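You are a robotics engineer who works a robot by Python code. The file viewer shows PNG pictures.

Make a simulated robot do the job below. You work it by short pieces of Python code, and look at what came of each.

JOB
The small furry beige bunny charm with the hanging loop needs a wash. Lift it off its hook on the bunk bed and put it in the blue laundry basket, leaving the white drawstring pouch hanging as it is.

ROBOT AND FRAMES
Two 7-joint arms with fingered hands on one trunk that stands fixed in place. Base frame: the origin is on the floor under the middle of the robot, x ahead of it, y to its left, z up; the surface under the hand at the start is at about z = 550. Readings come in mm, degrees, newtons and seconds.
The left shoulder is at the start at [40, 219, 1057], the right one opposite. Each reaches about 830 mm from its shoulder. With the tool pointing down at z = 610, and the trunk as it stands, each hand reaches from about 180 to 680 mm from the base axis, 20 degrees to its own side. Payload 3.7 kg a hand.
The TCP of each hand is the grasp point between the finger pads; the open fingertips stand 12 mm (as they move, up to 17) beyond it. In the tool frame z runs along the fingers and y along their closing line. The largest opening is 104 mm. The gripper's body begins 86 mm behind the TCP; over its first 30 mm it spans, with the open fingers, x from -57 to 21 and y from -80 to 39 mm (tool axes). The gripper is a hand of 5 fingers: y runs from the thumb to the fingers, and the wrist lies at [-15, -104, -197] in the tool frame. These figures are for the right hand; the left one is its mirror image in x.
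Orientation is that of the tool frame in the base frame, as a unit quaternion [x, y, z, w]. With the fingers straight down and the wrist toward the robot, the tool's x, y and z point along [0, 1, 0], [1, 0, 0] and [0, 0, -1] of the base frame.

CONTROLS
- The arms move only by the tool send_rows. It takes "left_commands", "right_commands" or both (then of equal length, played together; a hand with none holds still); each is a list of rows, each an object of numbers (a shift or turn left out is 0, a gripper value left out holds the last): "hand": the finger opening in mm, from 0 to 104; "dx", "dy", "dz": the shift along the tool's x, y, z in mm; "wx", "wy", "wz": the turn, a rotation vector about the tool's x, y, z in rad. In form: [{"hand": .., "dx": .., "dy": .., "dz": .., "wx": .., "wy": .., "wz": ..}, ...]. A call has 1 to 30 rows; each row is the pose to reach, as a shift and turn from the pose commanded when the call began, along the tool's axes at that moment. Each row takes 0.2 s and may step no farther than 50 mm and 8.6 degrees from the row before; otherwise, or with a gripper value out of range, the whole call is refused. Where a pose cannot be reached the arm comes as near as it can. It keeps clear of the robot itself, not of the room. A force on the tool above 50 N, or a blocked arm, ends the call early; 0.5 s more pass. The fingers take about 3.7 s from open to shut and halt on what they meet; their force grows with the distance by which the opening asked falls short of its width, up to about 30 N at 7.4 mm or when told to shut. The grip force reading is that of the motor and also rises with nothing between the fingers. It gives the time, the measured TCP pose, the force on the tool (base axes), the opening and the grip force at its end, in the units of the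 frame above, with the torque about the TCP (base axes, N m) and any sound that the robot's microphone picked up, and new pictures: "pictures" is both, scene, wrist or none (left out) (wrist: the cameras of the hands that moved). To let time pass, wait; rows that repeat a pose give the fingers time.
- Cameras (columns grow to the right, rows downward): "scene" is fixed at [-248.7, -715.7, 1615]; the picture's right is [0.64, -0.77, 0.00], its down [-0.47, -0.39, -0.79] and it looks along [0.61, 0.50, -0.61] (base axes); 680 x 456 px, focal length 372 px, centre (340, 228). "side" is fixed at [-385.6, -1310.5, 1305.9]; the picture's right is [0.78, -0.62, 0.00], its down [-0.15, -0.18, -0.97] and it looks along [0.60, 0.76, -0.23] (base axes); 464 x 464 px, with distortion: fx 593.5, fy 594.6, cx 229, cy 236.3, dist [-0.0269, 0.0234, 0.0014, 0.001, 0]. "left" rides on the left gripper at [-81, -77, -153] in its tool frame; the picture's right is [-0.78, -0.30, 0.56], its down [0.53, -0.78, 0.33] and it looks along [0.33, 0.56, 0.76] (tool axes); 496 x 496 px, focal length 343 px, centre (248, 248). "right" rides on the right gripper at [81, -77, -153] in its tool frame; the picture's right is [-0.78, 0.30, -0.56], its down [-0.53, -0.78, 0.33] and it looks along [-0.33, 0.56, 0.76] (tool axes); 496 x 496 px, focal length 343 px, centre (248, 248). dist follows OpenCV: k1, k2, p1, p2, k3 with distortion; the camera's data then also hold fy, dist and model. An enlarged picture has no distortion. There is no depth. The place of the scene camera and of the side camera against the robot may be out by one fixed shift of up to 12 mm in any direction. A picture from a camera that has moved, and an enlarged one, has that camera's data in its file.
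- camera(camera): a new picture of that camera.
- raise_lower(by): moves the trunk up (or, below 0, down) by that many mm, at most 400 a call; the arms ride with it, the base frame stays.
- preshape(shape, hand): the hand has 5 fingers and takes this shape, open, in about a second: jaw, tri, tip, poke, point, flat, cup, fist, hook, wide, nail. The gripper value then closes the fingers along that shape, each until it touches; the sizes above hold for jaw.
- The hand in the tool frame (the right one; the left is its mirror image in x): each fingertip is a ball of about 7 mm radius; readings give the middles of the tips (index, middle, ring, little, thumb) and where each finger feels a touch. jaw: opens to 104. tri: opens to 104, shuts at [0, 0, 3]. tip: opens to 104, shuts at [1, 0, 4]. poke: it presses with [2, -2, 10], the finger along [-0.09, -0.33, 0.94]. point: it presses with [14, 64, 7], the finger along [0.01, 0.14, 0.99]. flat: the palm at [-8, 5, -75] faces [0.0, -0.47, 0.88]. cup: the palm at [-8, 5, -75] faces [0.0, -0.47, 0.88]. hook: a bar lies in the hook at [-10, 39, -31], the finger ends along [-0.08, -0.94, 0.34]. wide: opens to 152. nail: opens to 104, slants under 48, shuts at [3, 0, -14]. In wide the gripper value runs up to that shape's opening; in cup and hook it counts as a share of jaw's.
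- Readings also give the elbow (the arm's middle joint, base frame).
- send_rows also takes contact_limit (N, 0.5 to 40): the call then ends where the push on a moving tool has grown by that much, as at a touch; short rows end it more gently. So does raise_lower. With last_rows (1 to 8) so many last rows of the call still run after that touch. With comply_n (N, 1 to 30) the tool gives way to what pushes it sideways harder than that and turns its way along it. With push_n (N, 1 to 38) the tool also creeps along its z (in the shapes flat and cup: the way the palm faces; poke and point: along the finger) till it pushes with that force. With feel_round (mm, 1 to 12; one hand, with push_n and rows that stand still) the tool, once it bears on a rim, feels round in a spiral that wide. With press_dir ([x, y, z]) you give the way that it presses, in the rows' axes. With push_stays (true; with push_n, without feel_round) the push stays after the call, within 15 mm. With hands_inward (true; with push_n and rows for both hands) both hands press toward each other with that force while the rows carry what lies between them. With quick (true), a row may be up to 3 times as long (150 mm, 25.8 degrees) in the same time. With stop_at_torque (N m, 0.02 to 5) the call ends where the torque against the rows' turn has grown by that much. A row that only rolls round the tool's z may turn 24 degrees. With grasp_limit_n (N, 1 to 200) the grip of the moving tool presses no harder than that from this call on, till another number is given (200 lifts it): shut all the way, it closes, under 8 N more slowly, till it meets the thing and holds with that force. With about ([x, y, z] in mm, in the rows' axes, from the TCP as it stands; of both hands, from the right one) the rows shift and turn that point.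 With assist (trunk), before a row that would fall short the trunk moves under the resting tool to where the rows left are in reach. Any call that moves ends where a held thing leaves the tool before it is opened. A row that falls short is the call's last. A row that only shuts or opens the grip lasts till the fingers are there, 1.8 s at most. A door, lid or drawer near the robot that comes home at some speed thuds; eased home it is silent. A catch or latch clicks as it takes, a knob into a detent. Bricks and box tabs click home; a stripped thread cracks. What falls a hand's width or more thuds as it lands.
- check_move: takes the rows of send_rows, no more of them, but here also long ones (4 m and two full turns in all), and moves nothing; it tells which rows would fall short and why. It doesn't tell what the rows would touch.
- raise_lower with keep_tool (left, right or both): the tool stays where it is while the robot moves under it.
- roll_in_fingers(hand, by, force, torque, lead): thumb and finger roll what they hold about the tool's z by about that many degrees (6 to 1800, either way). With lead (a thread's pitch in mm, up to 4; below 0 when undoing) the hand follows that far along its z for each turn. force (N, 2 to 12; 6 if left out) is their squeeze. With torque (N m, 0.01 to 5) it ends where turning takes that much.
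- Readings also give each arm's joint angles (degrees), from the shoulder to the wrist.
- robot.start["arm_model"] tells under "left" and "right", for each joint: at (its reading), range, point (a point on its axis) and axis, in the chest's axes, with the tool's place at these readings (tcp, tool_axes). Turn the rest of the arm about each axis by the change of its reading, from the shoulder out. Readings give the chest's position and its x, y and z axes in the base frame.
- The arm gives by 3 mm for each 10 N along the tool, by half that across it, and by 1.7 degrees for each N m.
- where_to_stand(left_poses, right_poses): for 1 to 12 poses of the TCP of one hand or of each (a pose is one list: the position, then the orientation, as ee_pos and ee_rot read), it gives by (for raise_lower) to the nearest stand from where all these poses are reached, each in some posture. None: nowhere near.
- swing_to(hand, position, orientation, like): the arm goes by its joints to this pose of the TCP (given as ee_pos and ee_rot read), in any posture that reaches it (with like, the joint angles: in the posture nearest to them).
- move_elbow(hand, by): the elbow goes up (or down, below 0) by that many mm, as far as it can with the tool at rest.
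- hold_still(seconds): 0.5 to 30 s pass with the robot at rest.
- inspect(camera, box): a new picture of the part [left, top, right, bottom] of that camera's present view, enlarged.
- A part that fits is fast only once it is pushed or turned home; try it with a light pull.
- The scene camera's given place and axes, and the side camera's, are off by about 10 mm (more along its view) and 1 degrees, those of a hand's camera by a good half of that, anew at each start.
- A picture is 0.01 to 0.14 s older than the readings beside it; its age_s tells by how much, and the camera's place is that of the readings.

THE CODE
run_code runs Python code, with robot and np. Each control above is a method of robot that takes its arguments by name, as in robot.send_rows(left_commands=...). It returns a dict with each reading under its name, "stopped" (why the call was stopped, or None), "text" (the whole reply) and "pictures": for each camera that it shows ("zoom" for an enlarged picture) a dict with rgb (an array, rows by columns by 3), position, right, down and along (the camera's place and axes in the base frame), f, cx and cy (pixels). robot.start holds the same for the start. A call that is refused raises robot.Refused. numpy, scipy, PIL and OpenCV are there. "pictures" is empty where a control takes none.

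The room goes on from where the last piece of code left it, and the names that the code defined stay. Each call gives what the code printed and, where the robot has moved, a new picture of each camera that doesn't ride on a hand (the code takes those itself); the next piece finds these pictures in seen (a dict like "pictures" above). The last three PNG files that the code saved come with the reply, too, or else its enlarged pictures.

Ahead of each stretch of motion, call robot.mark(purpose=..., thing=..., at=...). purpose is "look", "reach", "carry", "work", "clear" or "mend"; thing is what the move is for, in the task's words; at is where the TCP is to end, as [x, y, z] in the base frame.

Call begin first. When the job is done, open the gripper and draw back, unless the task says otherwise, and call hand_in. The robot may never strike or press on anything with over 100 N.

Request:
begin()

```text
The code runs in /workdir/runs/start0.
time: 0.0
left_ee_pos: [360.2, -22.3, 1207.3]
left_ee_rot: [0.707, 0.707, 0.0, -0.001]
left_ft_force: [-0.4, 0.1, -0.3]
left_wrist_torque: [-0.02, 0.02, -0.02]
left_opening: 103.4
left_gripper_force: 0.1
left_shape: jaw
left_fingertips: [[-6.6, 58.5, 2.9], [11.7, 58.7, 4.1], [28.0, 59.5, 0.3], [42.6, 57.1, -18.7], [-0.2, -60.1, 2.5]]
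left_joint angles: [130.9, 9.9, -66.8, 88.2, -86.6, 113.9, -100.2]
left_elbow: [277.1, 254.9, 1269.9]
right_ee_pos: [406.8, -406.6, 1130.7]
right_ee_rot: [0.707, 0.707, 0.0, -0.002]
right_ft_force: [-0.8, 0.2, -0.4]
right_wrist_torque: [0.02, 0.01, 0.03]
right_opening: 103.6
right_gripper_force: 0.1
right_shape: jaw
right_fingertips: [[6.0, 58.7, 3.3], [-10.6, 59.3, 4.0], [-27.3, 59.1, -0.5], [-42.9, 56.7, -19.3], [0.1, -59.1, 1.7]]
right_joint angles: [93.7, 66.9, -34.7, 98.8, 80.3, -115.3, 23.5]
right_elbow: [173.8, -504.4, 1083.8]
trunk travel left (down, up): [-294.0, 178.0]
chest position: [1.2, -2.7, 1057.6]
chest axes: [[1.0, 0.0, -0.001], [0.0, 1.0, 0.0019], [0.001, -0.0019, 1.0]]
at 0 s; pictures: scene, side
```

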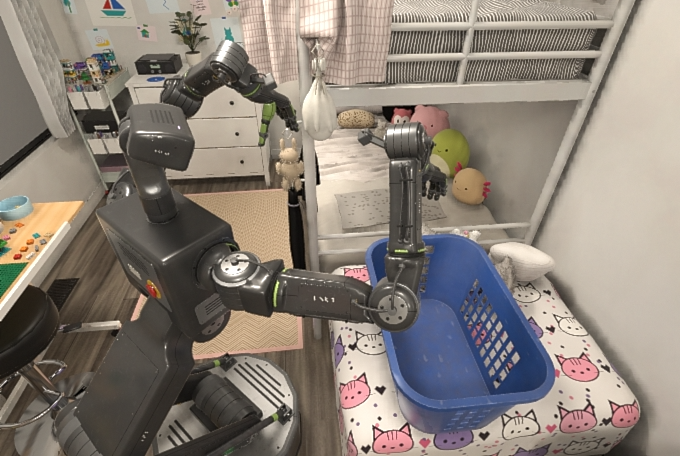

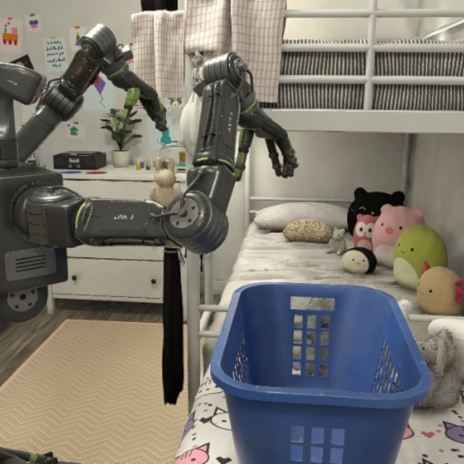

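```python
from PIL import Image
import json
print(robot.start.keys())
print(robot.start['arm_model'])
def save(p,name):
    Image.fromarray(np.asarray(p['rgb']).astype('uint8')).save(name)
def info(p): return {k:(np.round(v,4).tolist() if isinstance(v,(list,np.ndarray)) else v) for k,v in p.items() if k!='rgb'}
z1=robot.inspect(camera='scene',box=[250,100,340,200])['pictures']['zoom']; save(z1,'z1.png'); print(info(z1), z1['rgb'].shape)
z2=robot.inspect(camera='side',box=[125,120,225,230])['pictures']['zoom']; save(z2,'z2.png'); print(info(z2), z2['rgb'].shape)
r=robot.camera(camera='left'); L0=r['pictures']['left']; save(L0,'L0.png'); print(info(L0))
```

```text
dict_keys(['stopped', 'text', 'time', 'left_ee_pos', 'left_ee_rot', 'left_ft_force', 'left_wrist_torque', 'left_opening', 'left_gripper_force', 'left_shape', 'left_fingertips', 'left_joint angles', 'left_elbow', 'right_ee_pos', 'right_ee_rot', 'right_ft_force', 'right_wrist_torque', 'right_opening', 'right_gripper_force', 'right_shape', 'right_fingertips', 'right_joint angles', 'right_elbow', 'trunk travel left (down, up)', 'chest position', 'chest axes', 'pictures', 'arm_model'])
{'left': {'at': [130.86, 9.87, -66.79, 88.19, -86.63, 113.89, -100.16], 'range': [[-66.0, 170.0], [-23.0, 147.0], [-147.0, 147.0], [2.0, 144.0], [-164.0, 164.0], [-115.0, 115.0], [-172.0, 172.0]], 'point': [[39.0, 152.7, 0.3], [39.0, 221.2, 0.2], [109.8, 237.6, 61.6], [272.3, 257.9, 212.8], [276.5, 177.7, 265.1], [253.5, -1.2, 349.3], [286.6, -1.4, 305.4]], 'axis': [[0.0, -1.0, 0.0019], [-0.655, 0.0015, 0.7556], [-0.7444, -0.1727, -0.645], [0.653, -0.3896, -0.6494], [0.1155, 0.8987, -0.423], [0.7856, 0.178, 0.5926], [-0.6026, 0.0024, 0.7981]], 'slides': [False, False, False, False, False, False, False], 'tcp': [358.1, -16.8, 152.2], 'tool_axes':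 [[0.0001, 1.0, -0.0029], [1.0, -0.0001, 0.0009], [0.0009, -0.0029, -1.0]]}, 'right': {'at': [93.67, 66.92, -34.72, 98.77, 80.27, -115.29, 23.47], 'range': [[-66.0, 170.0], [-23.0, 147.0], [-147.0, 147.0], [2.0, 144.0], [-164.0, 164.0], [-115.0, 115.0], [-172.0, 172.0]], 'point': [[39.0, -148.6, 0.9], [39.0, -217.1, 1.0], [76.2, -304.6, 3.6], [172.5, -504.4, 26.8], [219.5, -487.9, 108.6], [300.1, -415.7, 275.8], [333.2, -415.9, 231.9]], 'axis': [[0.0, -1.0, 0.0019], [0.0649, -0.0019, -0.9979], [0.3912, -0.9199, 0.0272], [-0.7915, -0.3212, 0.5199], [0.4044, 0.3625, 0.8397], [0.3178, -0.9166, 0.2426], [0.6026, -0.0023, -0.798]], 'slides': [False, False, False, False, False, False, False], 'tcp': [404.7, -401.3, 78.6], 'tool_axes': [[0.0, 1.0, -0.0029], [1.0, 0.0, 0.001], [0.001, -0.0029, -1.0]]}}
{'position': [-248.7, -715.7, 1615.0], 'right': [0.6357, -0.7719, 0.0], 'down': [-0.4727, -0.3893, -0.7906], 'along': [0.6103, 0.5026, -0.6123], 'f': 1698.2, 'cx': 545.2, 'cy': 583.7, 'age_s': 0.123} (456, 680, 3)
{'position': [-385.6, -1310.5, 1305.9], 'right': [0.7837, -0.6212, 0.0], 'down': [-0.1452, -0.1832, -0.9723], 'along': [0.604, 0.762, -0.2338], 'f': 2500.4, 'cx': 460.0, 'cy': 490.5, 'age_s': 0.124} (464, 464, 3)
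{'position': [284.0, -103.5, 1359.2], 'right': [-0.2983, -0.7739, -0.5585], 'down': [-0.7761, 0.5374, -0.3302], 'along': [0.5557, 0.335, -0.761], 'f': 343.2, 'cx': 248.0, 'cy': 248.0, 'age_s': 0.114}
at 0 s; pictures: z1.png, z2.png, L0.png
```

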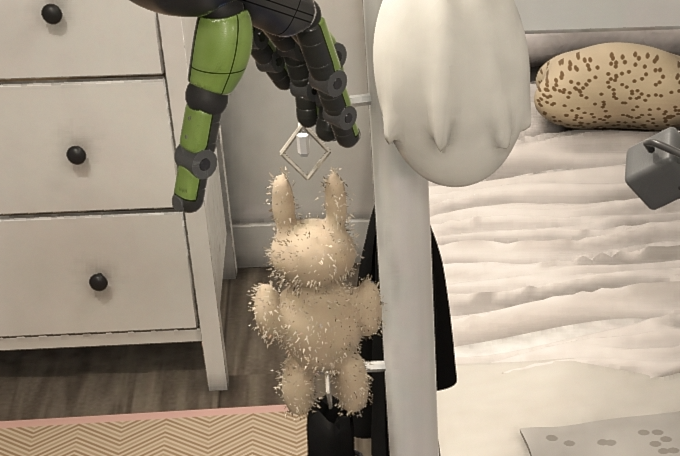

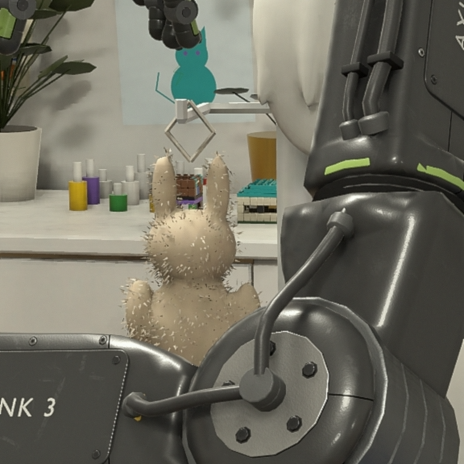

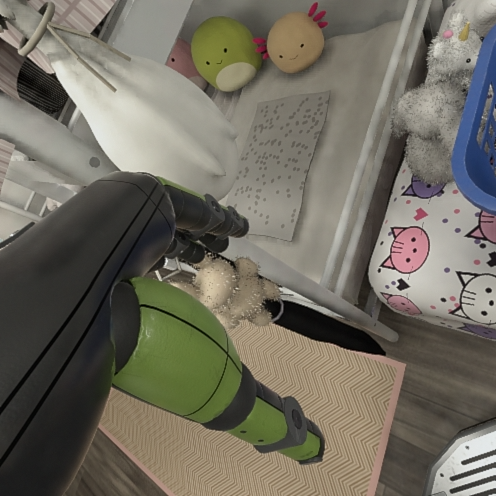

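```python
z3=robot.inspect(camera='scene',box=[268,112,318,150])['pictures']['zoom']; save(z3,'z3.png'); print(info(z3), z3['rgb'].shape)
z4=robot.inspect(camera='side',box=[140,120,210,190])['pictures']['zoom']; save(z4,'z4.png'); print(info(z4), z4['rgb'].shape)
r=robot.camera(camera='right'); R0=r['pictures']['right']; save(R0,'R0.png'); print(info(R0))
```

```text
{'position': [-248.7, -715.7, 1615.0], 'right': [0.6357, -0.7719, 0.0], 'down': [-0.4727, -0.3893, -0.7906], 'along': [0.6103, 0.5026, -0.6123], 'f': 4469.0, 'cx': 904.0, 'cy': 1392.0, 'age_s': 0.123} (456, 680, 3)
{'position': [-385.6, -1310.5, 1305.9], 'right': [0.7837, -0.6212, 0.0], 'down': [-0.1452, -0.1832, -0.9723], 'along': [0.604, 0.762, -0.2338], 'f': 3920.8, 'cx': 589.7, 'cy': 769.2, 'age_s': 0.124} (464, 464, 3)
{'position': [329.2, -325.1, 1285.0], 'right': [0.2956, -0.7768, 0.5561], 'down': [-0.7775, -0.5338, -0.3324], 'along': [0.555, -0.3341, -0.7617], 'f': 343.2, 'cx': 248.0, 'cy': 248.0, 'age_s': 0.109}
at 0 s; pictures: z3.png, z4.png, R0.png
```

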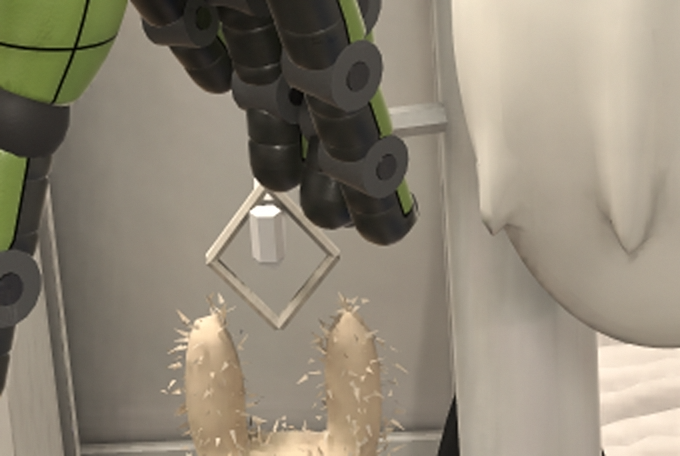

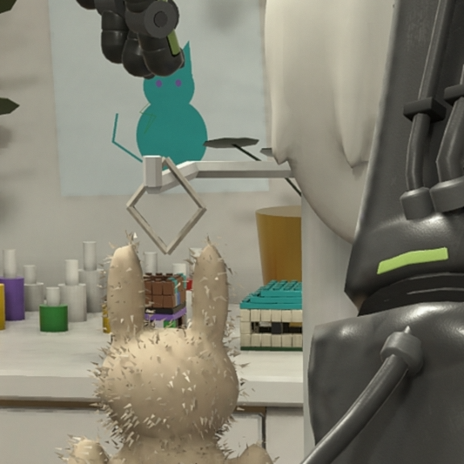

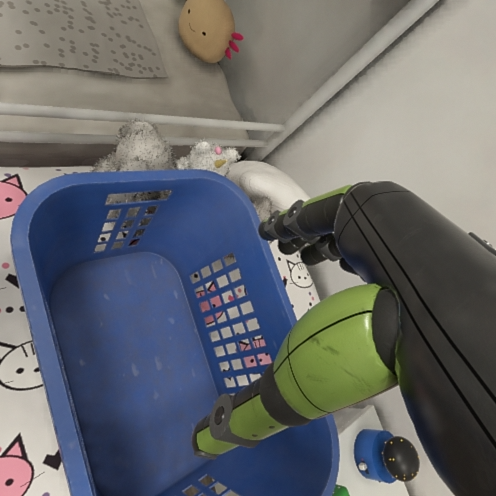

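```python
def ray(p,u,v):
    d=np.array(p['along'])+np.array(p['right'])*(u-p['cx'])/p['f']+np.array(p['down'])*(v-p['cy'])/p.get('fy',p['f'])
    return np.array(p['position'],float), d/np.linalg.norm(d)
def tri(*obs):
    A=np.zeros((3,3));b=np.zeros(3);rs=[]
    for p,u,v in obs:
        o,d=ray(p,u,v);M=np.eye(3)-np.outer(d,d);A+=M;b+=M@o;rs.append((o,M))
    x=np.linalg.solve(A,b)
    return np.round(x,1),[round(float(np.linalg.norm(M@(x-o))),1) for o,M in rs]
def proj(p,x):
    d=np.array(x,float)-np.array(p['position']);z=d@np.array(p['along'])
    return np.round([p['cx']+p['f']*(d@np.array(p['right']))/z,p['cy']+p.get('fy',p['f'])*(d@np.array(p['down']))/z],1)
def onz(p,u,v,z):
    o,d=ray(p,u,v);return np.round(o+d*(z-o[2])/d[2],1)
print('tip top',tri((z3,265,211),(z4,152,157)))
print('tip bot',tri((z3,268,260),(z4,154,186)))
print('loop L',tri((z3,207,262),(z4,127,208)))
print('loop R',tri((z3,339,256),(z4,206,209)))
print('loop B',tri((z3,280,329),(z4,167,254)))
print('loop T',tri((z3,265,183),(z4,166,158)))
print('ear L',tri((z3,212,315),(z4,126,246)))
print('ear R',tri((z3,350,310),(z4,210,246)))
print('head',tri((z1,313,252),(z2,191,248)))
print('head',tri((z1,313,252),(z2,191,248),(L0,216,282)))
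print('armL',tri((z1,266,290),(z2,139,283)))
print('armR',tri((z1,368,285),(z2,243,286)))
z5=robot.inspect(camera='left',box=[150,220,310,350])['pictures']['zoom']; save(z5,'z5.png'); print(info(z5), z5['rgb'].shape)
z6=robot.inspect(camera='scene',box=[250,20,370,230])['pictures']['zoom']; save(z6,'z6.png'); print(info(z6), z6['rgb'].shape)
z7=robot.inspect(camera='side',box=[100,0,300,300])['pictures']['zoom']; save(z7,'z7.png'); print(info(z7), z7['rgb'].shape)
```

```text
tip top (array([ 475.2,   77.1, 1170. ]), [8.8, 8.8])
tip bot (array([ 474.3,   75.8, 1158.1]), [9.4, 9.4])
loop L (array([ 480.3,  106.2, 1146.8]), [8.9, 8.9])
loop R (array([ 505. ,   83.6, 1146.5]), [8.9, 8.9])
loop B (array([ 491.8,   94. , 1127.9]), [8.8, 8.8])
loop T (array([ 492.6,   94.8, 1167.4]), [9.3, 9.3])
ear L (array([ 481.2,  108.3, 1131.1]), [8.3, 8.3])
ear R (array([ 506.5,   83. , 1131.2]), [8.6, 8.6])
head (array([ 494.5,   99.3, 1070.7]), [8.2, 8.2])
head (array([ 477.7,   75.5, 1078.2]), [11.0, 8.9, 3.9])
armL (array([ 463.1,  116.2, 1048.2]), [8.8, 8.8])
armR (array([ 514.5,   67.4, 1047.2]), [7.9, 7.9])
{'position': [284.0, -103.5, 1359.2], 'right': [-0.2983, -0.7739, -0.5585], 'down': [-0.7761, 0.5374, -0.3302], 'along': [0.5557, 0.335, -0.761], 'f': 1063.9, 'cx': 303.8, 'cy': 133.3, 'age_s': 0.114} (496, 496, 3)
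{'position': [-248.7, -715.7, 1615.0], 'right': [0.6357, -0.7719, 0.0], 'down': [-0.4727, -0.3893, -0.7906], 'along': [0.6103, 0.5026, -0.6123], 'f': 808.7, 'cx': 405.1, 'cy': 451.7, 'age_s': 0.123} (456, 680, 3)
{'position': [-385.6, -1310.5, 1305.9], 'right': [0.7837, -0.6212, 0.0], 'down': [-0.1452, -0.1832, -0.9723], 'along': [0.604, 0.762, -0.2338], 'f': 914.5, 'cx': 277.1, 'cy': 365.8, 'age_s': 0.124} (464, 464, 3)
at 0 s; pictures: z5.png, z6.png, z7.png
```

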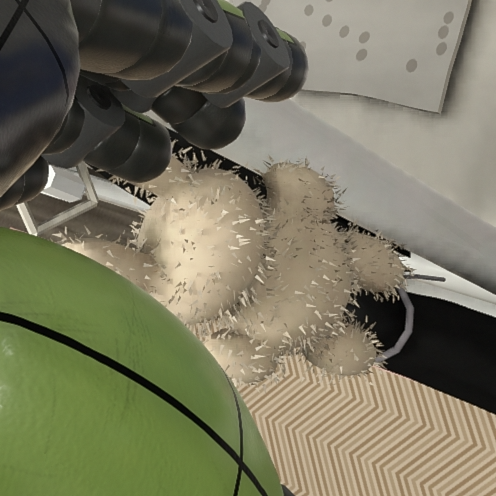

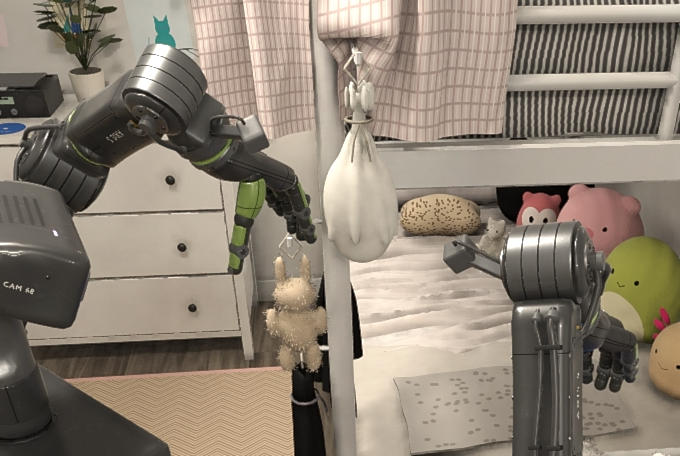

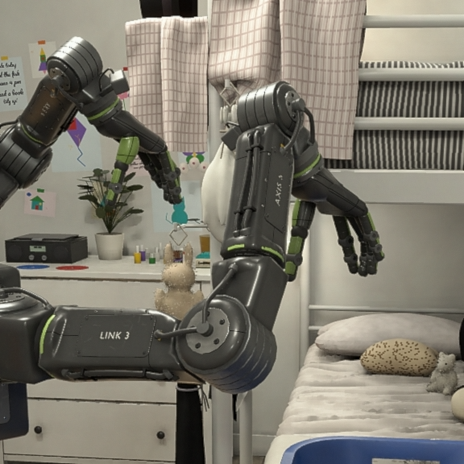

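```python
from scipy.spatial.transform import Rotation as Rot
from PIL import ImageDraw
S=robot.start
def tips(st,h):
    R=Rot.from_quat(st[h+'_ee_rot']);return R.apply(np.array(st[h+'_fingertips']))+np.array(st[h+'_ee_pos'])
print(tips(S,'left'));print(tips(S,'right'))
def overlay(p,pts,name,r=3):
    im=Image.fromarray(np.asarray(p['rgb']).astype('uint8'));d=ImageDraw.Draw(im)
    for i,x in enumerate(pts):
        u,v=proj(p,x);d.ellipse([u-r,v-r,u+r,v+r],outline=(255,0,0));d.text((u+4,v+2),str(i),fill=(255,0,0))
    if name: im.save(name)
    return im
a1=robot.inspect(camera='scene',box=[250,100,310,155])['pictures']['zoom']
a2=robot.inspect(camera='side',box=[100,90,180,160])['pictures']['zoom']
a3=robot.inspect(camera='side',box=[225,120,305,195])['pictures']['zoom']
a4=robot.inspect(camera='scene',box=[405,160,465,210])['pictures']['zoom']
i1=overlay(a1,tips(S,'left'),None);i4=overlay(a4,tips(S,'right'),None)
i2=overlay(a2,tips(S,'left'),None);i3=overlay(a3,tips(S,'right'),None)
i1.save('a1.png');i4.save('a4.png')
Image.fromarray(np.hstack([np.array(i2),np.array(i3)])).save('a23.png')
for p,h in((a1,'left'),(a4,'right'),(a2,'left'),(a3,'right')): print([proj(p,x).tolist() for x in tips(S,h)],p['f'])
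```

```text
[[ 418.69583305  -28.89583305 1204.30792669]
 [ 418.89415384  -10.59415384 1203.13353019]
 [ 419.69954416    5.70045584 1206.95544619]
 [ 417.32643526   20.27356474 1225.97945342]
 [ 300.09652385  -22.49652385 1204.8847291 ]]
[[ 465.49045396 -400.59045396 1127.25094638]
 [ 466.08840494 -417.18840494 1126.50229588]
 [ 465.90106872 -433.90106872 1130.95558396]
 [ 463.55419815 -449.55419815 1149.71809279]
 [ 347.69542784 -406.49542784 1129.16748111]]
[[511.9, 267.2], [472.5, 255.9], [438.2, 231.5], [397.1, 167.1], [222.2, 383.7]] 3087.7
[[275.4, 336.2], [332.8, 359.8], [393.5, 368.4], [458.0, 331.9], [57.6, 544.6]] 3396.4
[[364.9, 292.4], [343.0, 292.9], [324.8, 282.1], [301.6, 237.2], [113.5, 302.3]] 3419.1
[[303.3, 367.3], [336.0, 374.4], [368.3, 367.4], [395.9, 319.8], [61.5, 394.4]] 3440.4
at 0 s; pictures: a1.png, a4.png, a23.png
```

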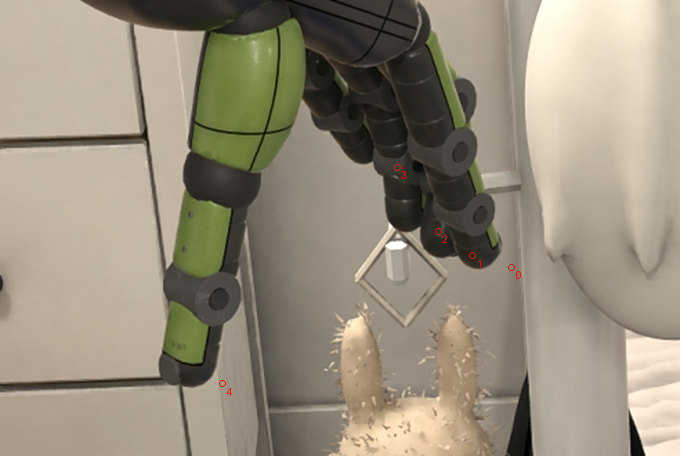

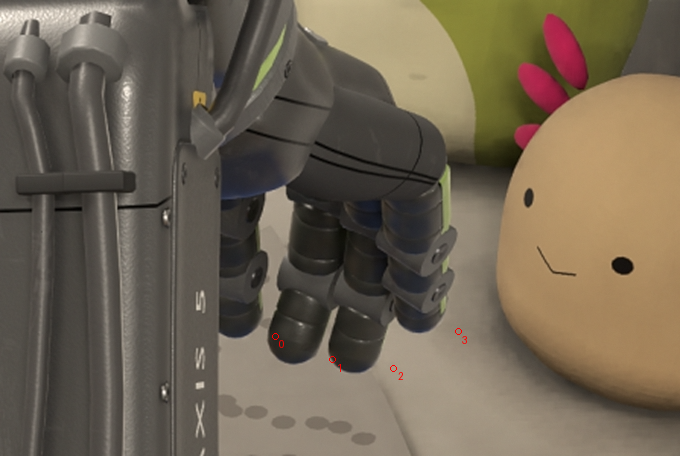

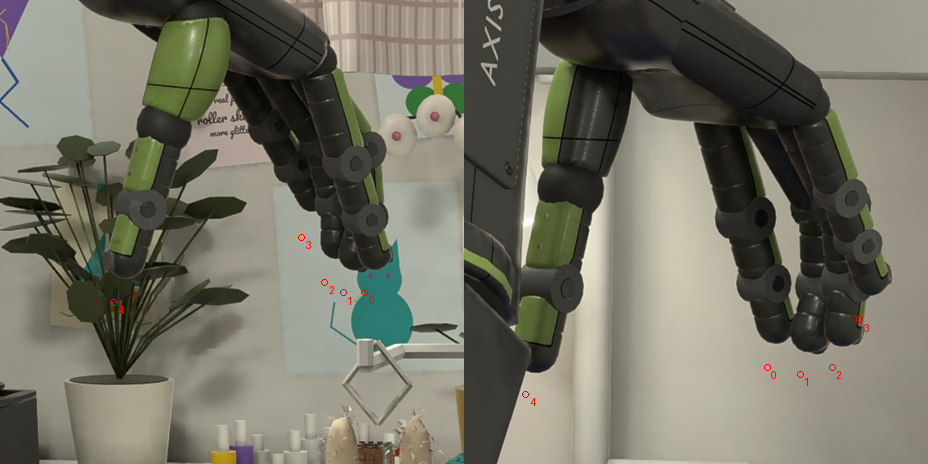

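```python
from scipy.optimize import least_squares
def corr(p,c):
    q=dict(p);R=Rot.from_rotvec(c[3:]);q['position']=np.array(p['position'])+c[:3]
    for k in('right','down','along'):q[k]=R.apply(np.array(p[k],float))
    return q
def projf(p,x):
    d=np.array(x,float)-np.array(p['position']);z=d@np.array(p['along'])
    return np.array([p['cx']+p['f']*(d@np.array(p['right']))/z,p['cy']+p.get('fy',p['f'])*(d@np.array(p['down']))/z])
TL,TR=tips(S,'left'),tips(S,'right')
known={'scene':[(a1,x,uv) for x,uv in zip(TL,[(478,248),(440,238),(404,213),(362,148),(187,366)])]+[(a4,x,uv) for x,uv in zip(TR,[(238,315),(294,340),(355,349),(420,311)])],
'side':[(a2,x,uv) for x,uv in zip(TL,[(375,254),(353,254),(336,244),(312,198),(124,263)])]+[(a3,x,uv) for x,uv in zip(TR,[(310,326),(345,334),(378,327),(407,277),(74,353)])]}
C={}
for cam in known:
    def res(c):
        r=[c[:3]/10,c[3:]/0.017]
        for p,x,uv in known[cam]: r.append((projf(corr(p,c),x)-uv)/3)
        return np.concatenate(r)
    s=least_squares(res,np.zeros(6));C[cam]=s.x;print(cam,s.x,np.round(s.fun[6:]*3,1))
cs=lambda p:corr(p,C['scene']);cd=lambda p:corr(p,C['side'])
Z1,Z3,Z6=cs(z1),cs(z3),cs(z6);Z2,Z4,Z7=cd(z2),cd(z4),cd(z7)
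P={}
for n,o in {'tip top':((Z3,265,211),(Z4,152,157)),'tip bot':((Z3,268,260),(Z4,154,186)),'loop L':((Z3,207,262),(Z4,127,208)),'loop R':((Z3,339,256),(Z4,206,209)),'loop B':((Z3,280,329),(Z4,167,254)),'loop T':((Z3,265,183),(Z4,166,158)),'ear L':((Z3,212,315),(Z4,126,246)),'ear R':((Z3,350,310),(Z4,210,246)),'head':((Z1,313,252),(Z2,191,248)),'armL':((Z1,266,290),(Z2,139,283)),'armR':((Z1,368,285),(Z2,243,286))}.items():
    x,e=tri(*o);P[n]=x;print(n,x,e,proj(z5,x))
overlay(z5,list(P.values())+list(TL),'o.png')
```

```text
scene [ 1.62600982e+00 -2.42705235e+00 -1.92214319e-01 -5.78695830e-03
  2.09059206e-03 -6.87510147e-03] [ 0.1  0.8 -1.4 -0.5  0.3 -0.1  0.8  0.3  0.  -0.4 -0.2  1.1  0.9 -0.5
  0.3 -1.  -0.7  0.5]
side [-4.60764956e+00 -2.93581766e+00 -3.08738131e+00 -6.67547768e-03
  5.68858465e-03  1.57010763e-03] [ 0.1 -0.4  0.2  0.1 -1.1 -0.6 -0.2  0.6  0.4  0.2  3.   0.4  0.7 -0.6
  0.  -0.8 -1.3  1.5 -1.9 -0.3]
tip top [ 478.8   76.6 1156.4] [0.7, 0.7] [ 26.3 174.7]
tip bot [ 478.    75.5 1144.4] [0.1, 0.1] [ 58.3 186.5]
loop L [ 484.2  106.1 1132.7] [0.7, 0.7] [ 16.9 229.7]
loop R [ 508.3   82.4 1132.7] [0.8, 0.8] [ 54.2 135.1]
loop B [ 495.5   93.3 1113.9] [0.8, 0.8] [ 78.5 198.3]
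loop T [ 496.3   94.2 1153.6] [0.3, 0.3] [-13.2 162.6]
ear L [ 485.   108.  1116.9] [1.3, 1.3] [ 47.7 242.5]
ear R [ 509.7   81.7 1117.4] [1.0, 1.0] [ 87.3 145.3]
head [ 498.1   98.5 1056.2] [1.5, 1.5] [173.8 241.5]
armL [ 467.3  116.6 1033.1] [0.8, 0.8] [196.1 343.4]
armR [ 517.5   65.5 1033. ] [1.8, 1.8] [259.1 175.7]
at 0 s; pictures: o.png
```

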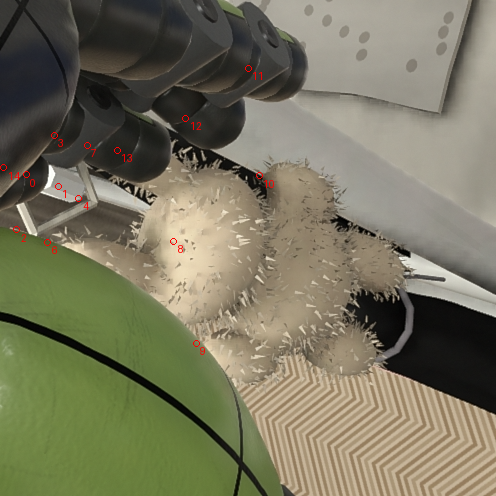

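```python
b1=robot.inspect(camera='scene',box=[330,215,590,445])['pictures']['zoom'];save(b1,'b1.png')
b2=robot.inspect(camera='side',box=[195,235,445,464])['pictures']['zoom'];save(b2,'b2.png')
b3=robot.inspect(camera='scene',box=[255,140,335,215])['pictures']['zoom'];save(b3,'b3.png')
B1,B2,B3=cs(b1),cd(b2),cs(b3)
print('post left edge?',tri((Z3,457,300),(Z4,303,250)))
for nm,p,u,v in (('Z3 L',Z3,457,400),('Z3 R',Z3,598,400),('Z4 L',Z4,303,250),('z5 a',z5,400,250),('z5 b',z5,450,180)):
    o,d=ray(p,u,v);print(nm,np.round(o,1),np.round(d,4),np.degrees(np.arctan2(d[1],d[0])))
print('pouch ring',tri((Z6,358,119),(L0,37,28)))
print('pouch belly',tri((Z6,361,205),(L0,165,135)))
```

```text
post left edge? (array([ 547.8,   75.1, 1111.4]), [3.3, 3.3])
Z3 L [-247.1 -718.1 1614.8] [ 0.6367  0.6405 -0.4295] 45.170249662792486
Z3 R [-247.1 -718.1 1614.8] [ 0.6577  0.6182 -0.4304] 43.230153358180225
Z4 L [ -390.2 -1313.4  1302.8] [ 0.5576  0.8224 -0.1125] 55.862483396086475
z5 a [ 284.  -103.5 1359.2] [ 0.4391  0.3207 -0.8392] 36.141663691747375
z5 b [ 284.  -103.5 1359.2] [ 0.4757  0.2496 -0.8434] 27.690521692121496
pouch ring (array([ 534.5,   -8.8, 1318. ]), [0.5, 0.5])
pouch belly (array([ 544.3,   -1.3, 1204.9]), [1.6, 1.6])
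at 0 s; pictures: b1.png, b2.png, b3.png
```

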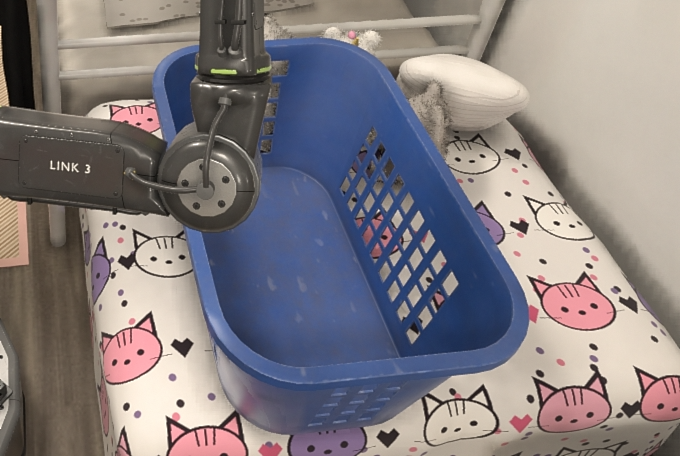

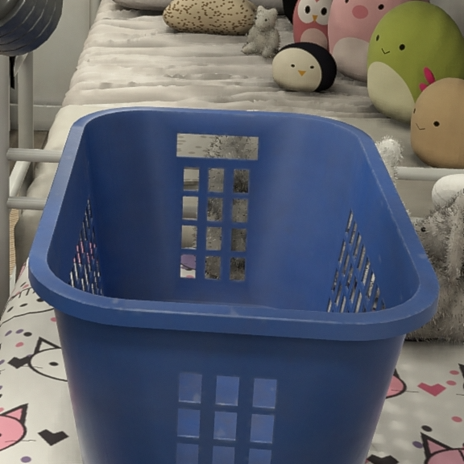

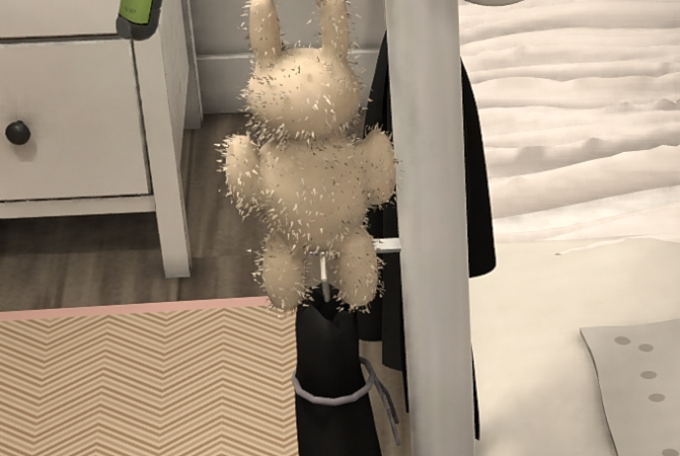

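```python
import matplotlib; matplotlib.use('Agg')
import matplotlib.pyplot as plt
```

```text
Traceback (most recent call last):
  File "code7", line 1, in <module>
    import matplotlib; matplotlib.use('Agg')
    ^^^^^^^^^^^^^^^^^
ModuleNotFoundError: No module named 'matplotlib'
at 0 s; pictures: none, as the robot has not moved
```

```python
print('handle TR',tri((B1,289,60),(B2,259,137),(R0,172,190)))
rim1=[(154,75),(170,54),(270,40),(325,38),(365,48),(392,75),(470,195),(525,295),(527,325),(510,352),(470,364),(380,373),(290,377),(250,367),(218,335),(200,280),(186,230)]
rim2=[(72,125),(90,113),(130,107),(220,108),(310,114),(352,124),(372,140),(405,210),(438,280),(425,305),(380,322),(230,316),(100,307),(50,290),(29,262),(50,195)]
rim3=[(12,230),(25,193),(65,173),(130,170),(200,169),(235,181),(255,210),(295,310),(336,420),(40,350),(75,490)]
for z in (800,820,840,860):
    for nm,p,rim in(('scene',B1,rim1),('side',B2,rim2),('right',R0,rim3)):
        X=np.array([onz(p,u,v,z) for u,v in rim])[:,:2]
        a=X@np.array([.707,.707]);b=X@np.array([.707,-.707])
        print(z,nm,np.round([a.min(),a.max(),b.min(),b.max()]))
import cv2
for z in (820,840):
  for p,rim in((B1,rim1),(B2,rim2)):
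    X=np.array([onz(p,u,v,z) for u,v in rim])[:,:2].astype('float32');print(cv2.minAreaRect(X))
fl1=[(262,167),(300,170),(325,188),(360,265),(400,355)]
fl3=[(52,290),(70,265),(110,253),(160,253),(180,275),(200,340),(215,390),(65,370),(85,450)]
for z in (540,555,570):
    for nm,p,rim in(('scene',B1,fl1),('right',R0,fl3)):
        X=np.array([onz(p,u,v,z) for u,v in rim])[:,:2]
        a=X@np.array([.707,.707]);b=X@np.array([.707,-.707])
        print(z,nm,np.round([a.min(),a.max(),b.min(),b.max()]))
```

```text
handle TR (array([ 700.3, -366. ,  788.9]), [2.7, 2.1, 2.1])
800 scene [-306.  283.  508.  912.]
800 side [-286.  316.  498.  902.]
800 right [-241.  270.  510.  919.]
820 scene [-315.  259.  504.  897.]
820 side [-322.  256.  504.  892.]
820 right [-231.  259.  508.  900.]
840 scene [-325.  236.  500.  883.]
840 side [-359.  195.  510.  882.]
840 right [-221.  248.  506.  881.]
860 scene [-334.  212.  495.  869.]
860 side [-395.  135.  517.  872.]
860 right [-211.  237.  504.  862.]
((476.024658203125, -515.2789916992188), (574.6663818359375, 393.4434814453125), 44.8031120300293)
((469.9905090332031, -517.1421508789062), (577.89306640625, 385.6901550292969), 45.29381561279297)
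((457.82452392578125, -520.3786010742188), (560.2415771484375, 383.5440368652344), 44.798099517822266)
((434.3287353515625, -550.0311889648438), (553.9185180664062, 369.6407165527344), 45.33207702636719)
540 scene [-162.  220.  735.  841.]
540 right [-149.  213.  565.  848.]
555 scene [-169.  207.  730.  834.]
555 right [-146.  209.  562.  840.]
570 scene [-177.  195.  724.  827.]
570 right [-143.  205.  560.  833.]
at 0 s; pictures: none, as the robot has not moved
```

```python
from scipy.spatial.transform import Slerp
AM=S['arm_model']
def fk(q,h='right',chest=None):
    m=AM[h];R=Rot.identity();t=np.zeros(3);pts=[]
    for i in range(7):
        p=np.array(m['point'][i]);ax=np.array(m['axis'][i]);ax/=np.linalg.norm(ax)
        pts.append(R.apply(p)+t)
        Ri=Rot.from_rotvec(ax*np.radians(q[i]-m['at'][i]))
        t=t+R.apply(p-Ri.apply(p));R=R*Ri
    c=np.array(S['chest position'] if chest is None else chest)
    Rt=R*Rot.from_matrix(np.array(m['tool_axes']).T)
    return R.apply(m['tcp'])+t+c,Rt,np.array(pts)+c
def ik(pos,R,q0,h='right',chest=None,w=0.02):
    lo,hi=np.array(AM[h]['range']).T
    q0=np.clip(q0,lo+.1,hi-.1)
    def res(q):
        p,Rt,_=fk(q,h,chest);return np.concatenate([p-pos,(Rt*R.inv()).as_rotvec()*300,w*(q-q0)])
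    s=least_squares(res,q0,bounds=(lo,hi));return s.x,np.linalg.norm(s.fun[:6])
print(fk(S['right_joint angles'])[0])
A=np.array([.7071,.7071,0]);Bv=np.array([.7071,-.7071,0]);U=np.array([0,0,1.])
Rg=Rot.from_matrix(np.array([U,Bv,A]).T)
def rows_from(p0,R0_,poses,hands=None):
    out=[]
    for i,(p,R) in enumerate(poses):
        d=R0_.inv().apply(np.array(p)-p0);w=(R0_.inv()*R).as_rotvec()
        r=dict(dx=d[0],dy=d[1],dz=d[2],wx=w[0],wy=w[1],wz=w[2]);r={k:float(v) for k,v in r.items()}
        if hands is not None and hands[i] is not None:r['hand']=float(hands[i])
        out.append(r)
    return out
def bez(ps,t):
    ps=[np.array(p,float) for p in ps]
    while len(ps)>1: ps=[(1-t)*a+t*b for a,b in zip(ps,ps[1:])]
    return ps[0]
def ease(t,a=0.2):
    t=min(max(t,0),1);v=1/(1-a)
    return v*t*t/(2*a) if t<a else (1-v*(1-t)**2/(2*a) if t>1-a else v*(t-a/2))
p0=np.array(S['right_ee_pos']);Rs=Rot.from_quat(S['right_ee_rot'])
head=np.array([496.5,95.5,1056.])
pre=head-85*A
print(np.degrees((Rs.inv()*Rg).magnitude()),pre)
N=20;sl=Slerp([0,1],Rot.concatenate([Rs,Rg]))
path=[(bez([p0,[440,-250,1075],pre-90*A,pre],ease((i+1)/N)),sl(ease((i+1)/(N-3)))) for i in range(N)]
q=np.array(S['right_joint angles'])
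for p,R in path:
    q,e=ik(p,R,q);pts=fk(q)[2]
    print(np.round(p),np.round(q),round(e,1),'elb',np.round(pts[3]),'wr',np.round(pts[5]),'cam',np.round(p+R.apply([81,-77,-153])))
rows=rows_from(p0,Rs,path)
print(robot.check_move(right_commands=rows))
```

```text
[ 405.79519518 -403.7021226  1136.45424787]
98.33930696089115 [ 436.3965   35.3965 1056.    ]
[ 408. -403. 1129.] [  92.   68.  -34.  100.   81. -113.   25.] 0.0 elb [ 169. -510. 1080.] wr [ 302. -421. 1326.] cam [ 331. -324. 1284.]
[ 410. -392. 1126.] [  90.   69.  -33.  102.   83. -111.   29.] 0.0 elb [ 165. -512. 1076.] wr [ 300. -417. 1319.] cam [ 331. -319. 1282.]
[ 412. -373. 1119.] [  87.   70.  -32.  105.   85. -107.   35.] 0.0 elb [ 158. -515. 1070.] wr [ 295. -409. 1307.] cam [ 331. -310. 1279.]
[ 415. -345. 1111.] [  83.   72.  -30.  110.   87. -100.   45.] 0.0 elb [ 147. -519. 1063.] wr [ 288. -396. 1289.] cam [ 329. -296. 1273.]
[ 416. -313. 1103.] [ 78.  74. -29. 117.  87. -93.  55.] 0.0 elb [ 137. -523. 1057.] wr [ 279. -376. 1268.] cam [ 325. -277. 1265.]
[ 416. -280. 1096.] [ 75.  76. -29. 123.  86. -86.  66.] 0.0 elb [ 129. -525. 1053.] wr [ 269. -354. 1247.] cam [ 319. -258. 1256.]
[ 416. -248. 1089.] [ 71.  76. -29. 130.  82. -80.  78.] 0.0 elb [ 127. -526. 1049.] wr [ 258. -330. 1224.] cam [ 311. -238. 1247.]
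[ 414. -215. 1083.] [ 69.  75. -29. 136.  75. -77.  91.] 0.0 elb [ 134. -523. 1042.] wr [ 247. -304. 1201.] cam [ 303. -217. 1236.]
[ 412. -182. 1077.] [ 67.  70. -30. 142.  66. -77. 105.] 0.0 elb [ 153. -515. 1031.] wr [ 236. -276. 1178.] cam [ 294. -196. 1225.]
[ 410. -151. 1072.] [ 65.  61. -29. 144.  57. -83. 112.] 14.6 elb [ 196. -491. 1005.] wr [ 239. -250. 1165.] cam [ 285. -174. 1212.]
[ 409. -120. 1068.] [ 58.  42. -24. 144.  44. -96. 112.] 32.3 elb [ 253. -428.  948.] wr [ 247. -219. 1154.] cam [ 276. -153. 1200.]
[ 408.  -91. 1065.] [  48.   14.  -18.  144.   20. -108.   97.] 44.2 elb [ 283. -293.  867.] wr [ 251. -179. 1136.] cam [ 268. -131. 1186.]
[ 408.  -64. 1062.] [  37.   -4.  -23.  144.   -6. -102.   88.] 46.7 elb [ 247. -192.  819.] wr [ 245. -132. 1107.] cam [ 261. -110. 1172.]
[ 410.  -38. 1060.] [ 30.  -4. -36. 144. -21. -93.  99.] 36.8 elb [ 214. -186.  794.] wr [ 229.  -92. 1072.] cam [ 255.  -89. 1158.]
[ 413.  -16. 1058.] [ 28.  -2. -44. 144. -30. -89. 109.] 18.7 elb [ 201. -195.  786.] wr [ 214.  -72. 1052.] cam [ 254.  -68. 1147.]
[ 418.    5. 1057.] [ 26.  -3. -47. 144. -34. -87. 112.] 0.0 elb [ 190. -189.  780.] wr [ 205.  -63. 1044.] cam [ 256.  -49. 1140.]
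[ 425.   20. 1056.] [ 26.  -5. -49. 141. -37. -85. 114.] 0.0 elb [ 190. -180.  781.] wr [ 212.  -46. 1041.] cam [ 262.  -34. 1137.]
[ 431.   29. 1056.] [ 27.  -5. -49. 138. -37. -85. 115.] 0.0 elb [ 193. -175.  783.] wr [ 217.  -37. 1041.] cam [ 268.  -25. 1137.]
[ 435.   34. 1056.] [ 27.  -6. -49. 137. -38. -84. 115.] 0.0 elb [ 194. -172.  785.] wr [ 222.  -32. 1041.] cam [ 272.  -20. 1137.]
[ 436.   35. 1056.] [ 27.  -6. -49. 137. -38. -84. 116.] 0.0 elb [ 195. -171.  785.] wr [ 223.  -30. 1041.] cam [ 274.  -18. 1137.]
{'stopped': None, 'text': 'right hand would fall short: row 10, 11, 12, 13, 14, 15, 16, 17, 18, 19, 20 (row 10: joint 4 at its end (1 is at the shoulder); short by 22.0 mm and 5.0 degrees; another posture of the arm reaches the last pose; with assist the robot looks for a place from which the rows are in reach)\nright fingertips at the last pose, as now bent (base frame): [[479.0, -2.0, 1063.0], [480.0, -2.0, 1046.0], [477.0, -5.0, 1029.0], [463.0, -17.0, 1014.0], [395.0, 80.0, 1057.0]]', 'right hand would fall short': 'row 10, 11, 12, 13, 14, 15, 16, 17, 18, 19, 20 (row 10: joint 4 at its end (1 is at the shoulder); short by 22.0 mm and 5.0 degrees; another posture of the arm reaches the last pose; with assist the robot looks for a place from which the rows are in reach)', 'right fingertips at the last pose, as now bent (base frame)': [[479.0, -2.0, 1063.0], [480.0, -2.0, 1046.0], [477.0, -5.0, 1029.0], [463.0, -17.0, 1014.0], [395.0, 80.0, 1057.0]], 'pictures': {}}
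at 0 s; pictures: scene, side
```

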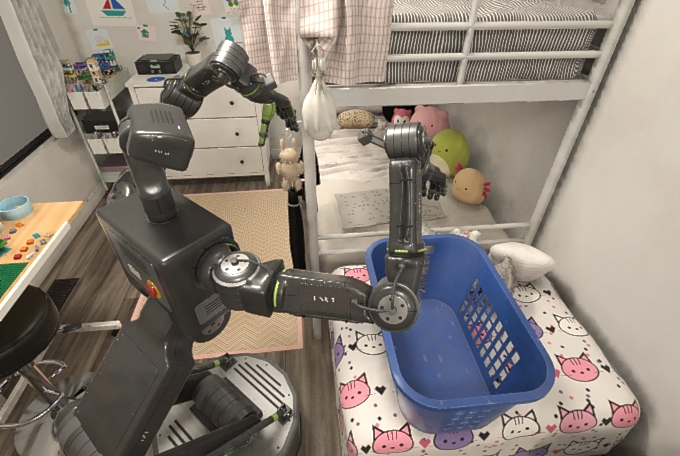

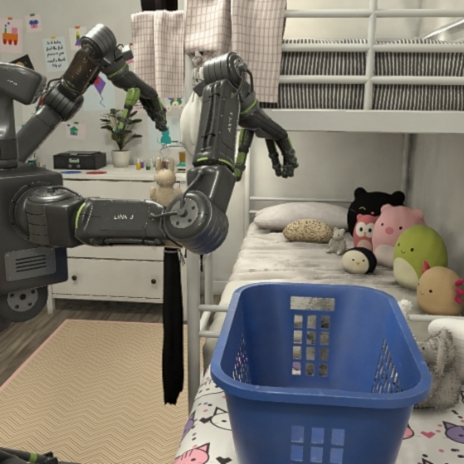

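```python
pre=head-72*A
def show(path,q=None,chest=None):
    q=np.array(S['right_joint angles'] if q is None else q)
    for p,R in path:
        q,e=ik(p,R,q,chest=chest);pts=fk(q,chest=chest)[2]
        print(np.round(p),np.round(q),round(e,1),'elb',np.round(pts[3]),'wr',np.round(pts[5]),round(np.linalg.norm(pts[5]-pts[1])),'cam',np.round(p+R.apply([81,-77,-153])),'fing',np.round(p+R.apply([20,70,0])))
    return q
N=20
path=[(bez([p0,[490,-270,1060],[470,-90,1035],pre-45*A,pre],ease((i+1)/N)),sl(ease((i+1)/(N-4)))) for i in range(N)]
show(path)
rows=rows_from(p0,Rs,path)
print(robot.check_move(right_commands=rows+rows_from(p0,Rs,[(head,Rg),(head+16*U,Rg),(head+16*U-50*A,Rg)]))['text'])
```

```text
[ 409. -402. 1129.] [  92.   68.  -34.   99.   81. -113.   25.] 0.0 elb [ 169. -510. 1080.] wr [ 304. -421. 1325.] 425 cam [ 332. -324. 1283.] fing [ 480. -383. 1129.]
[ 417. -389. 1122.] [  89.   68.  -34.  101.   82. -110.   29.] 0.0 elb [ 167. -511. 1074.] wr [ 306. -416. 1315.] 418 cam [ 338. -318. 1279.] fing [ 487. -372. 1125.]
[ 427. -367. 1112.] [  85.   69.  -33.  105.   83. -104.   36.] 0.0 elb [ 163. -513. 1066.] wr [ 309. -406. 1298.] 405 cam [ 345. -307. 1272.] fing [ 498. -352. 1120.]
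[ 439. -335. 1100.] [ 80.  70. -31. 110.  84. -97.  46.] 0.0 elb [ 158. -515. 1056.] wr [ 310. -389. 1274.] 384 cam [ 352. -289. 1261.] fing [ 510. -325. 1112.]
[ 449. -298. 1087.] [ 75.  70. -31. 116.  82. -89.  57.] 0.0 elb [ 157. -515. 1046.] wr [ 309. -365. 1248.] 359 cam [ 356. -266. 1249.] fing [ 520. -293. 1104.]
[ 456. -261. 1077.] [ 71.  70. -31. 122.  77. -83.  69.] 0.0 elb [ 160. -513. 1036.] wr [ 304. -338. 1222.] 333 cam [ 356. -243. 1237.] fing [ 526. -261. 1097.]
[ 459. -224. 1068.] [ 67.  68. -31. 128.  71. -79.  82.] 0.0 elb [ 168. -509. 1025.] wr [ 297. -310. 1197.] 305 cam [ 352. -219. 1225.] fing [ 528. -230. 1092.]
[ 460. -188. 1062.] [ 64.  64. -32. 133.  61. -78.  95.] 0.0 elb [ 182. -500. 1010.] wr [ 288. -279. 1172.] 279 cam [ 345. -196. 1213.] fing [ 527. -200. 1087.]
[ 458. -153. 1057.] [ 61.  58. -33. 138.  50. -79. 107.] 0.0 elb [ 203. -484.  990.] wr [ 277. -248. 1148.] 255 cam [ 336. -173. 1201.] fing [ 524. -172. 1084.]
[ 455. -121. 1054.] [ 59.  51. -36. 143.  38. -83. 117.] 0.0 elb [ 227. -460.  966.] wr [ 266. -216. 1125.] 235 cam [ 325. -150. 1188.] fing [ 518. -146. 1081.]
[ 451.  -90. 1052.] [ 56.  41. -39. 144.  24. -88. 122.] 5.7 elb [ 253. -420.  933.] wr [ 260. -182. 1105.] 228 cam [ 314. -128. 1176.] fing [ 512. -121. 1079.]
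[ 447.  -62. 1051.] [ 51.  30. -42. 144.   9. -93. 125.] 11.2 elb [ 267. -369.  894.] wr [ 254. -146. 1085.] 228 cam [ 301. -106. 1164.] fing [ 504.  -99. 1077.]
[ 443.  -36. 1051.] [ 47.  22. -48. 144.  -7. -94. 128.] 7.9 elb [ 268. -327.  864.] wr [ 241. -112. 1063.] 228 cam [ 290.  -86. 1151.] fing [ 497.  -79. 1075.]
[ 439.  -14. 1052.] [ 45.  17. -53. 143. -18. -96. 132.] 0.0 elb [ 266. -299.  849.] wr [ 228.  -86. 1048.] 230 cam [ 281.  -66. 1142.] fing [ 491.  -60. 1074.]
[ 437.    6. 1053.] [ 44.  13. -57. 141. -25. -96. 135.] 0.0 elb [ 267. -274.  843.] wr [ 224.  -62. 1041.] 243 cam [ 275.  -48. 1136.] fing [ 487.  -43. 1074.]
[ 437.   22. 1055.] [ 45.  10. -59. 138. -29. -97. 136.] 0.0 elb [ 270. -256.  843.] wr [ 224.  -44. 1040.] 255 cam [ 274.  -32. 1136.] fing [ 486.  -27. 1075.]
[ 439.   34. 1055.] [ 46.   8. -60. 136. -29. -97. 136.] 0.0 elb [ 274. -245.  844.] wr [ 226.  -32. 1040.] 265 cam [ 276.  -20. 1136.] fing [ 489.  -16. 1075.]
[ 442.   40. 1056.] [ 46.   7. -61. 135. -30. -97. 136.] 0.0 elb [ 275. -240.  846.] wr [ 229.  -25. 1041.] 271 cam [ 279.  -14. 1137.] fing [ 492.   -9. 1076.]
[ 445.   44. 1056.] [ 46.   6. -61. 134. -30. -96. 136.] 0.0 elb [ 276. -237.  846.] wr [ 231.  -22. 1041.] 276 cam [ 282.  -10. 1137.] fing [ 494.   -6. 1076.]
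[ 446.   45. 1056.] [ 46.   6. -61. 134. -30. -96. 137.] 0.0 elb [ 276. -236.  847.] wr [ 232.  -21. 1041.] 277 cam [ 283.   -9. 1137.] fing [ 495.   -5. 1076.]
right hand would fall short: row 11, 12, 13, 14, 15, 16, 17 (row 11: joint 4 at its end (1 is at the shoulder); short by 16.0 mm and 4.0 degrees; another posture of the arm reaches the last pose; with assist the robot looks for a place from which the rows are in reach)
right fingertips at the last pose, as now bent (base frame): [[503.0, 23.0, 1079.0], [505.0, 23.0, 1062.0], [502.0, 20.0, 1045.0], [487.0, 8.0, 1030.0], [420.0, 105.0, 1073.0]]
at 0 s; pictures: scene, side
```

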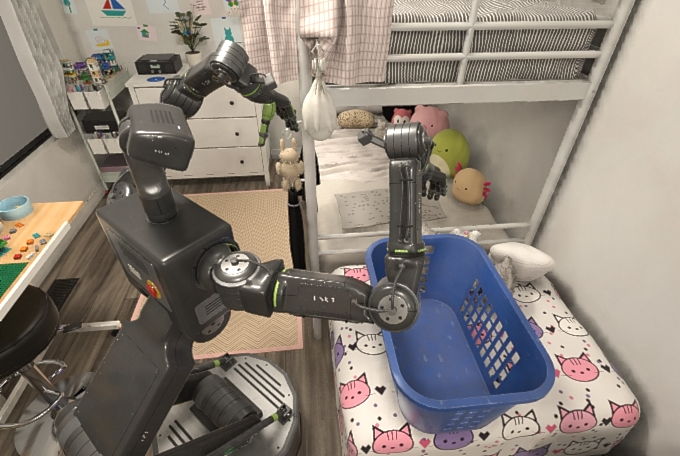

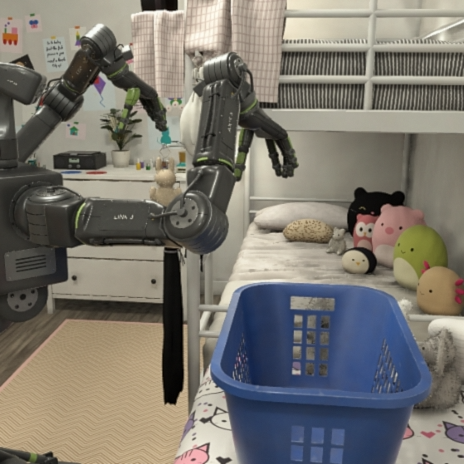

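```python
N=20
path=[(bez([p0,[515,-285,1070],[515,-120,1040],[458,-15,1054],pre],ease((i+1)/N)),sl(ease((i+1)/(N-2)))) for i in range(N)]
qpre=show(path)
rows=rows_from(p0,Rs,path)
print(robot.check_move(right_commands=rows+rows_from(p0,Rs,[(head,Rg),(head+16*U,Rg),(head+16*U-50*A,Rg)]))['text'])
```

```text
[ 410. -403. 1129.] [  92.   68.  -35.   99.   81. -113.   24.] 0.0 elb [ 170. -509. 1080.] wr [ 305. -421. 1325.] 426 cam [ 333. -324. 1283.] fing [ 480. -383. 1129.]
[ 420. -391. 1123.] [  90.   68.  -34.  100.   81. -111.   28.] 0.0 elb [ 172. -509. 1076.] wr [ 311. -415. 1317.] 422 cam [ 341. -318. 1279.] fing [ 490. -373. 1126.]
[ 434. -371. 1115.] [  87.   67.  -34.  102.   81. -106.   34.] 0.0 elb [ 174. -508. 1069.] wr [ 319. -406. 1303.] 414 cam [ 353. -307. 1273.] fing [ 505. -355. 1120.]
[ 451. -343. 1103.] [  83.   67.  -33.  106.   81. -100.   42.] 0.0 elb [ 177. -507. 1059.] wr [ 327. -390. 1283.] 402 cam [ 366. -290. 1264.] fing [ 522. -330. 1113.]
[ 467. -309. 1092.] [ 79.  66. -33. 110.  79. -94.  51.] 0.0 elb [ 182. -504. 1048.] wr [ 332. -369. 1260.] 385 cam [ 376. -269. 1254.] fing [ 537. -301. 1106.]
[ 478. -275. 1082.] [ 75.  64. -32. 114.  76. -88.  61.] 0.0 elb [ 187. -501. 1037.] wr [ 334. -345. 1238.] 366 cam [ 382. -248. 1243.] fing [ 548. -272. 1100.]
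[ 485. -241. 1074.] [ 71.  62. -32. 119.  71. -84.  71.] 0.0 elb [ 194. -496. 1025.] wr [ 332. -320. 1215.] 346 cam [ 384. -226. 1233.] fing [ 555. -242. 1095.]
[ 490. -207. 1067.] [ 68.  60. -33. 123.  65. -81.  81.] 0.0 elb [ 203. -488. 1012.] wr [ 327. -294. 1193.] 325 cam [ 382. -204. 1223.] fing [ 558. -214. 1090.]
[ 491. -174. 1062.] [ 65.  56. -33. 128.  57. -80.  92.] 0.0 elb [ 216. -477.  996.] wr [ 319. -266. 1172.] 304 cam [ 376. -182. 1212.] fing [ 558. -187. 1087.]
[ 490. -143. 1058.] [ 63.  52. -35. 132.  47. -81. 102.] 0.0 elb [ 231. -461.  979.] wr [ 309. -237. 1151.] 285 cam [ 368. -161. 1202.] fing [ 555. -161. 1084.]
[ 486. -112. 1055.] [ 60.  46. -37. 136.  37. -83. 111.] 0.0 elb [ 247. -440.  959.] wr [ 298. -207. 1130.] 268 cam [ 358. -140. 1192.] fing [ 550. -136. 1082.]
[ 481.  -84. 1053.] [ 58.  40. -40. 138.  25. -86. 119.] 0.0 elb [ 261. -414.  938.] wr [ 287. -178. 1111.] 255 cam [ 346. -119. 1181.] fing [ 542. -113. 1080.]
[ 475.  -57. 1053.] [ 56.  33. -44. 140.  14. -89. 125.] 0.0 elb [ 273. -383.  917.] wr [ 274. -147. 1092.] 248 cam [ 333.  -99. 1171.] fing [ 534.  -91. 1079.]
[ 469.  -32. 1053.] [ 54.  27. -49. 140.   1. -92. 131.] 0.0 elb [ 281. -351.  898.] wr [ 263. -117. 1075.] 246 cam [ 320.  -80. 1160.] fing [ 524.  -72. 1078.]
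[ 462.  -10. 1053.] [ 52.  21. -54. 140. -10. -94. 135.] 0.0 elb [ 285. -319.  881.] wr [ 252.  -87. 1059.] 250 cam [ 307.  -61. 1150.] fing [ 515.  -54. 1077.]
[ 455.   10. 1054.] [ 51.  16. -59. 138. -19. -96. 139.] 0.0 elb [ 287. -290.  871.] wr [ 243.  -61. 1048.] 258 cam [ 296.  -42. 1142.] fing [ 506.  -37. 1076.]
[ 450.   26. 1055.] [ 50.  12. -62. 136. -24. -97. 141.] 0.0 elb [ 288. -269.  866.] wr [ 237.  -41. 1042.] 267 cam [ 288.  -27. 1138.] fing [ 500.  -22. 1076.]
[ 447.   37. 1056.] [ 50.  10. -63. 135. -26. -98. 141.] 0.0 elb [ 289. -257.  865.] wr [ 234.  -29. 1041.] 273 cam [ 285.  -17. 1137.] fing [ 497.  -13. 1076.]
[ 446.   43. 1056.] [ 51.   9. -64. 134. -27. -98. 141.] 0.0 elb [ 290. -251.  865.] wr [ 233.  -23. 1041.] 276 cam [ 283.  -11. 1137.] fing [ 495.   -7. 1076.]
[ 446.   45. 1056.] [ 51.   8. -64. 134. -27. -99. 141.] 0.0 elb [ 291. -249.  865.] wr [ 232.  -21. 1041.] 277 cam [ 283.   -9. 1137.] fing [ 495.   -5. 1076.]
every row is in reach
right fingertips at the last pose, as now bent (base frame): [[503.0, 23.0, 1079.0], [505.0, 23.0, 1062.0], [502.0, 20.0, 1045.0], [487.0, 8.0, 1030.0], [420.0, 105.0, 1073.0]]
at 0 s; pictures: scene, side
```

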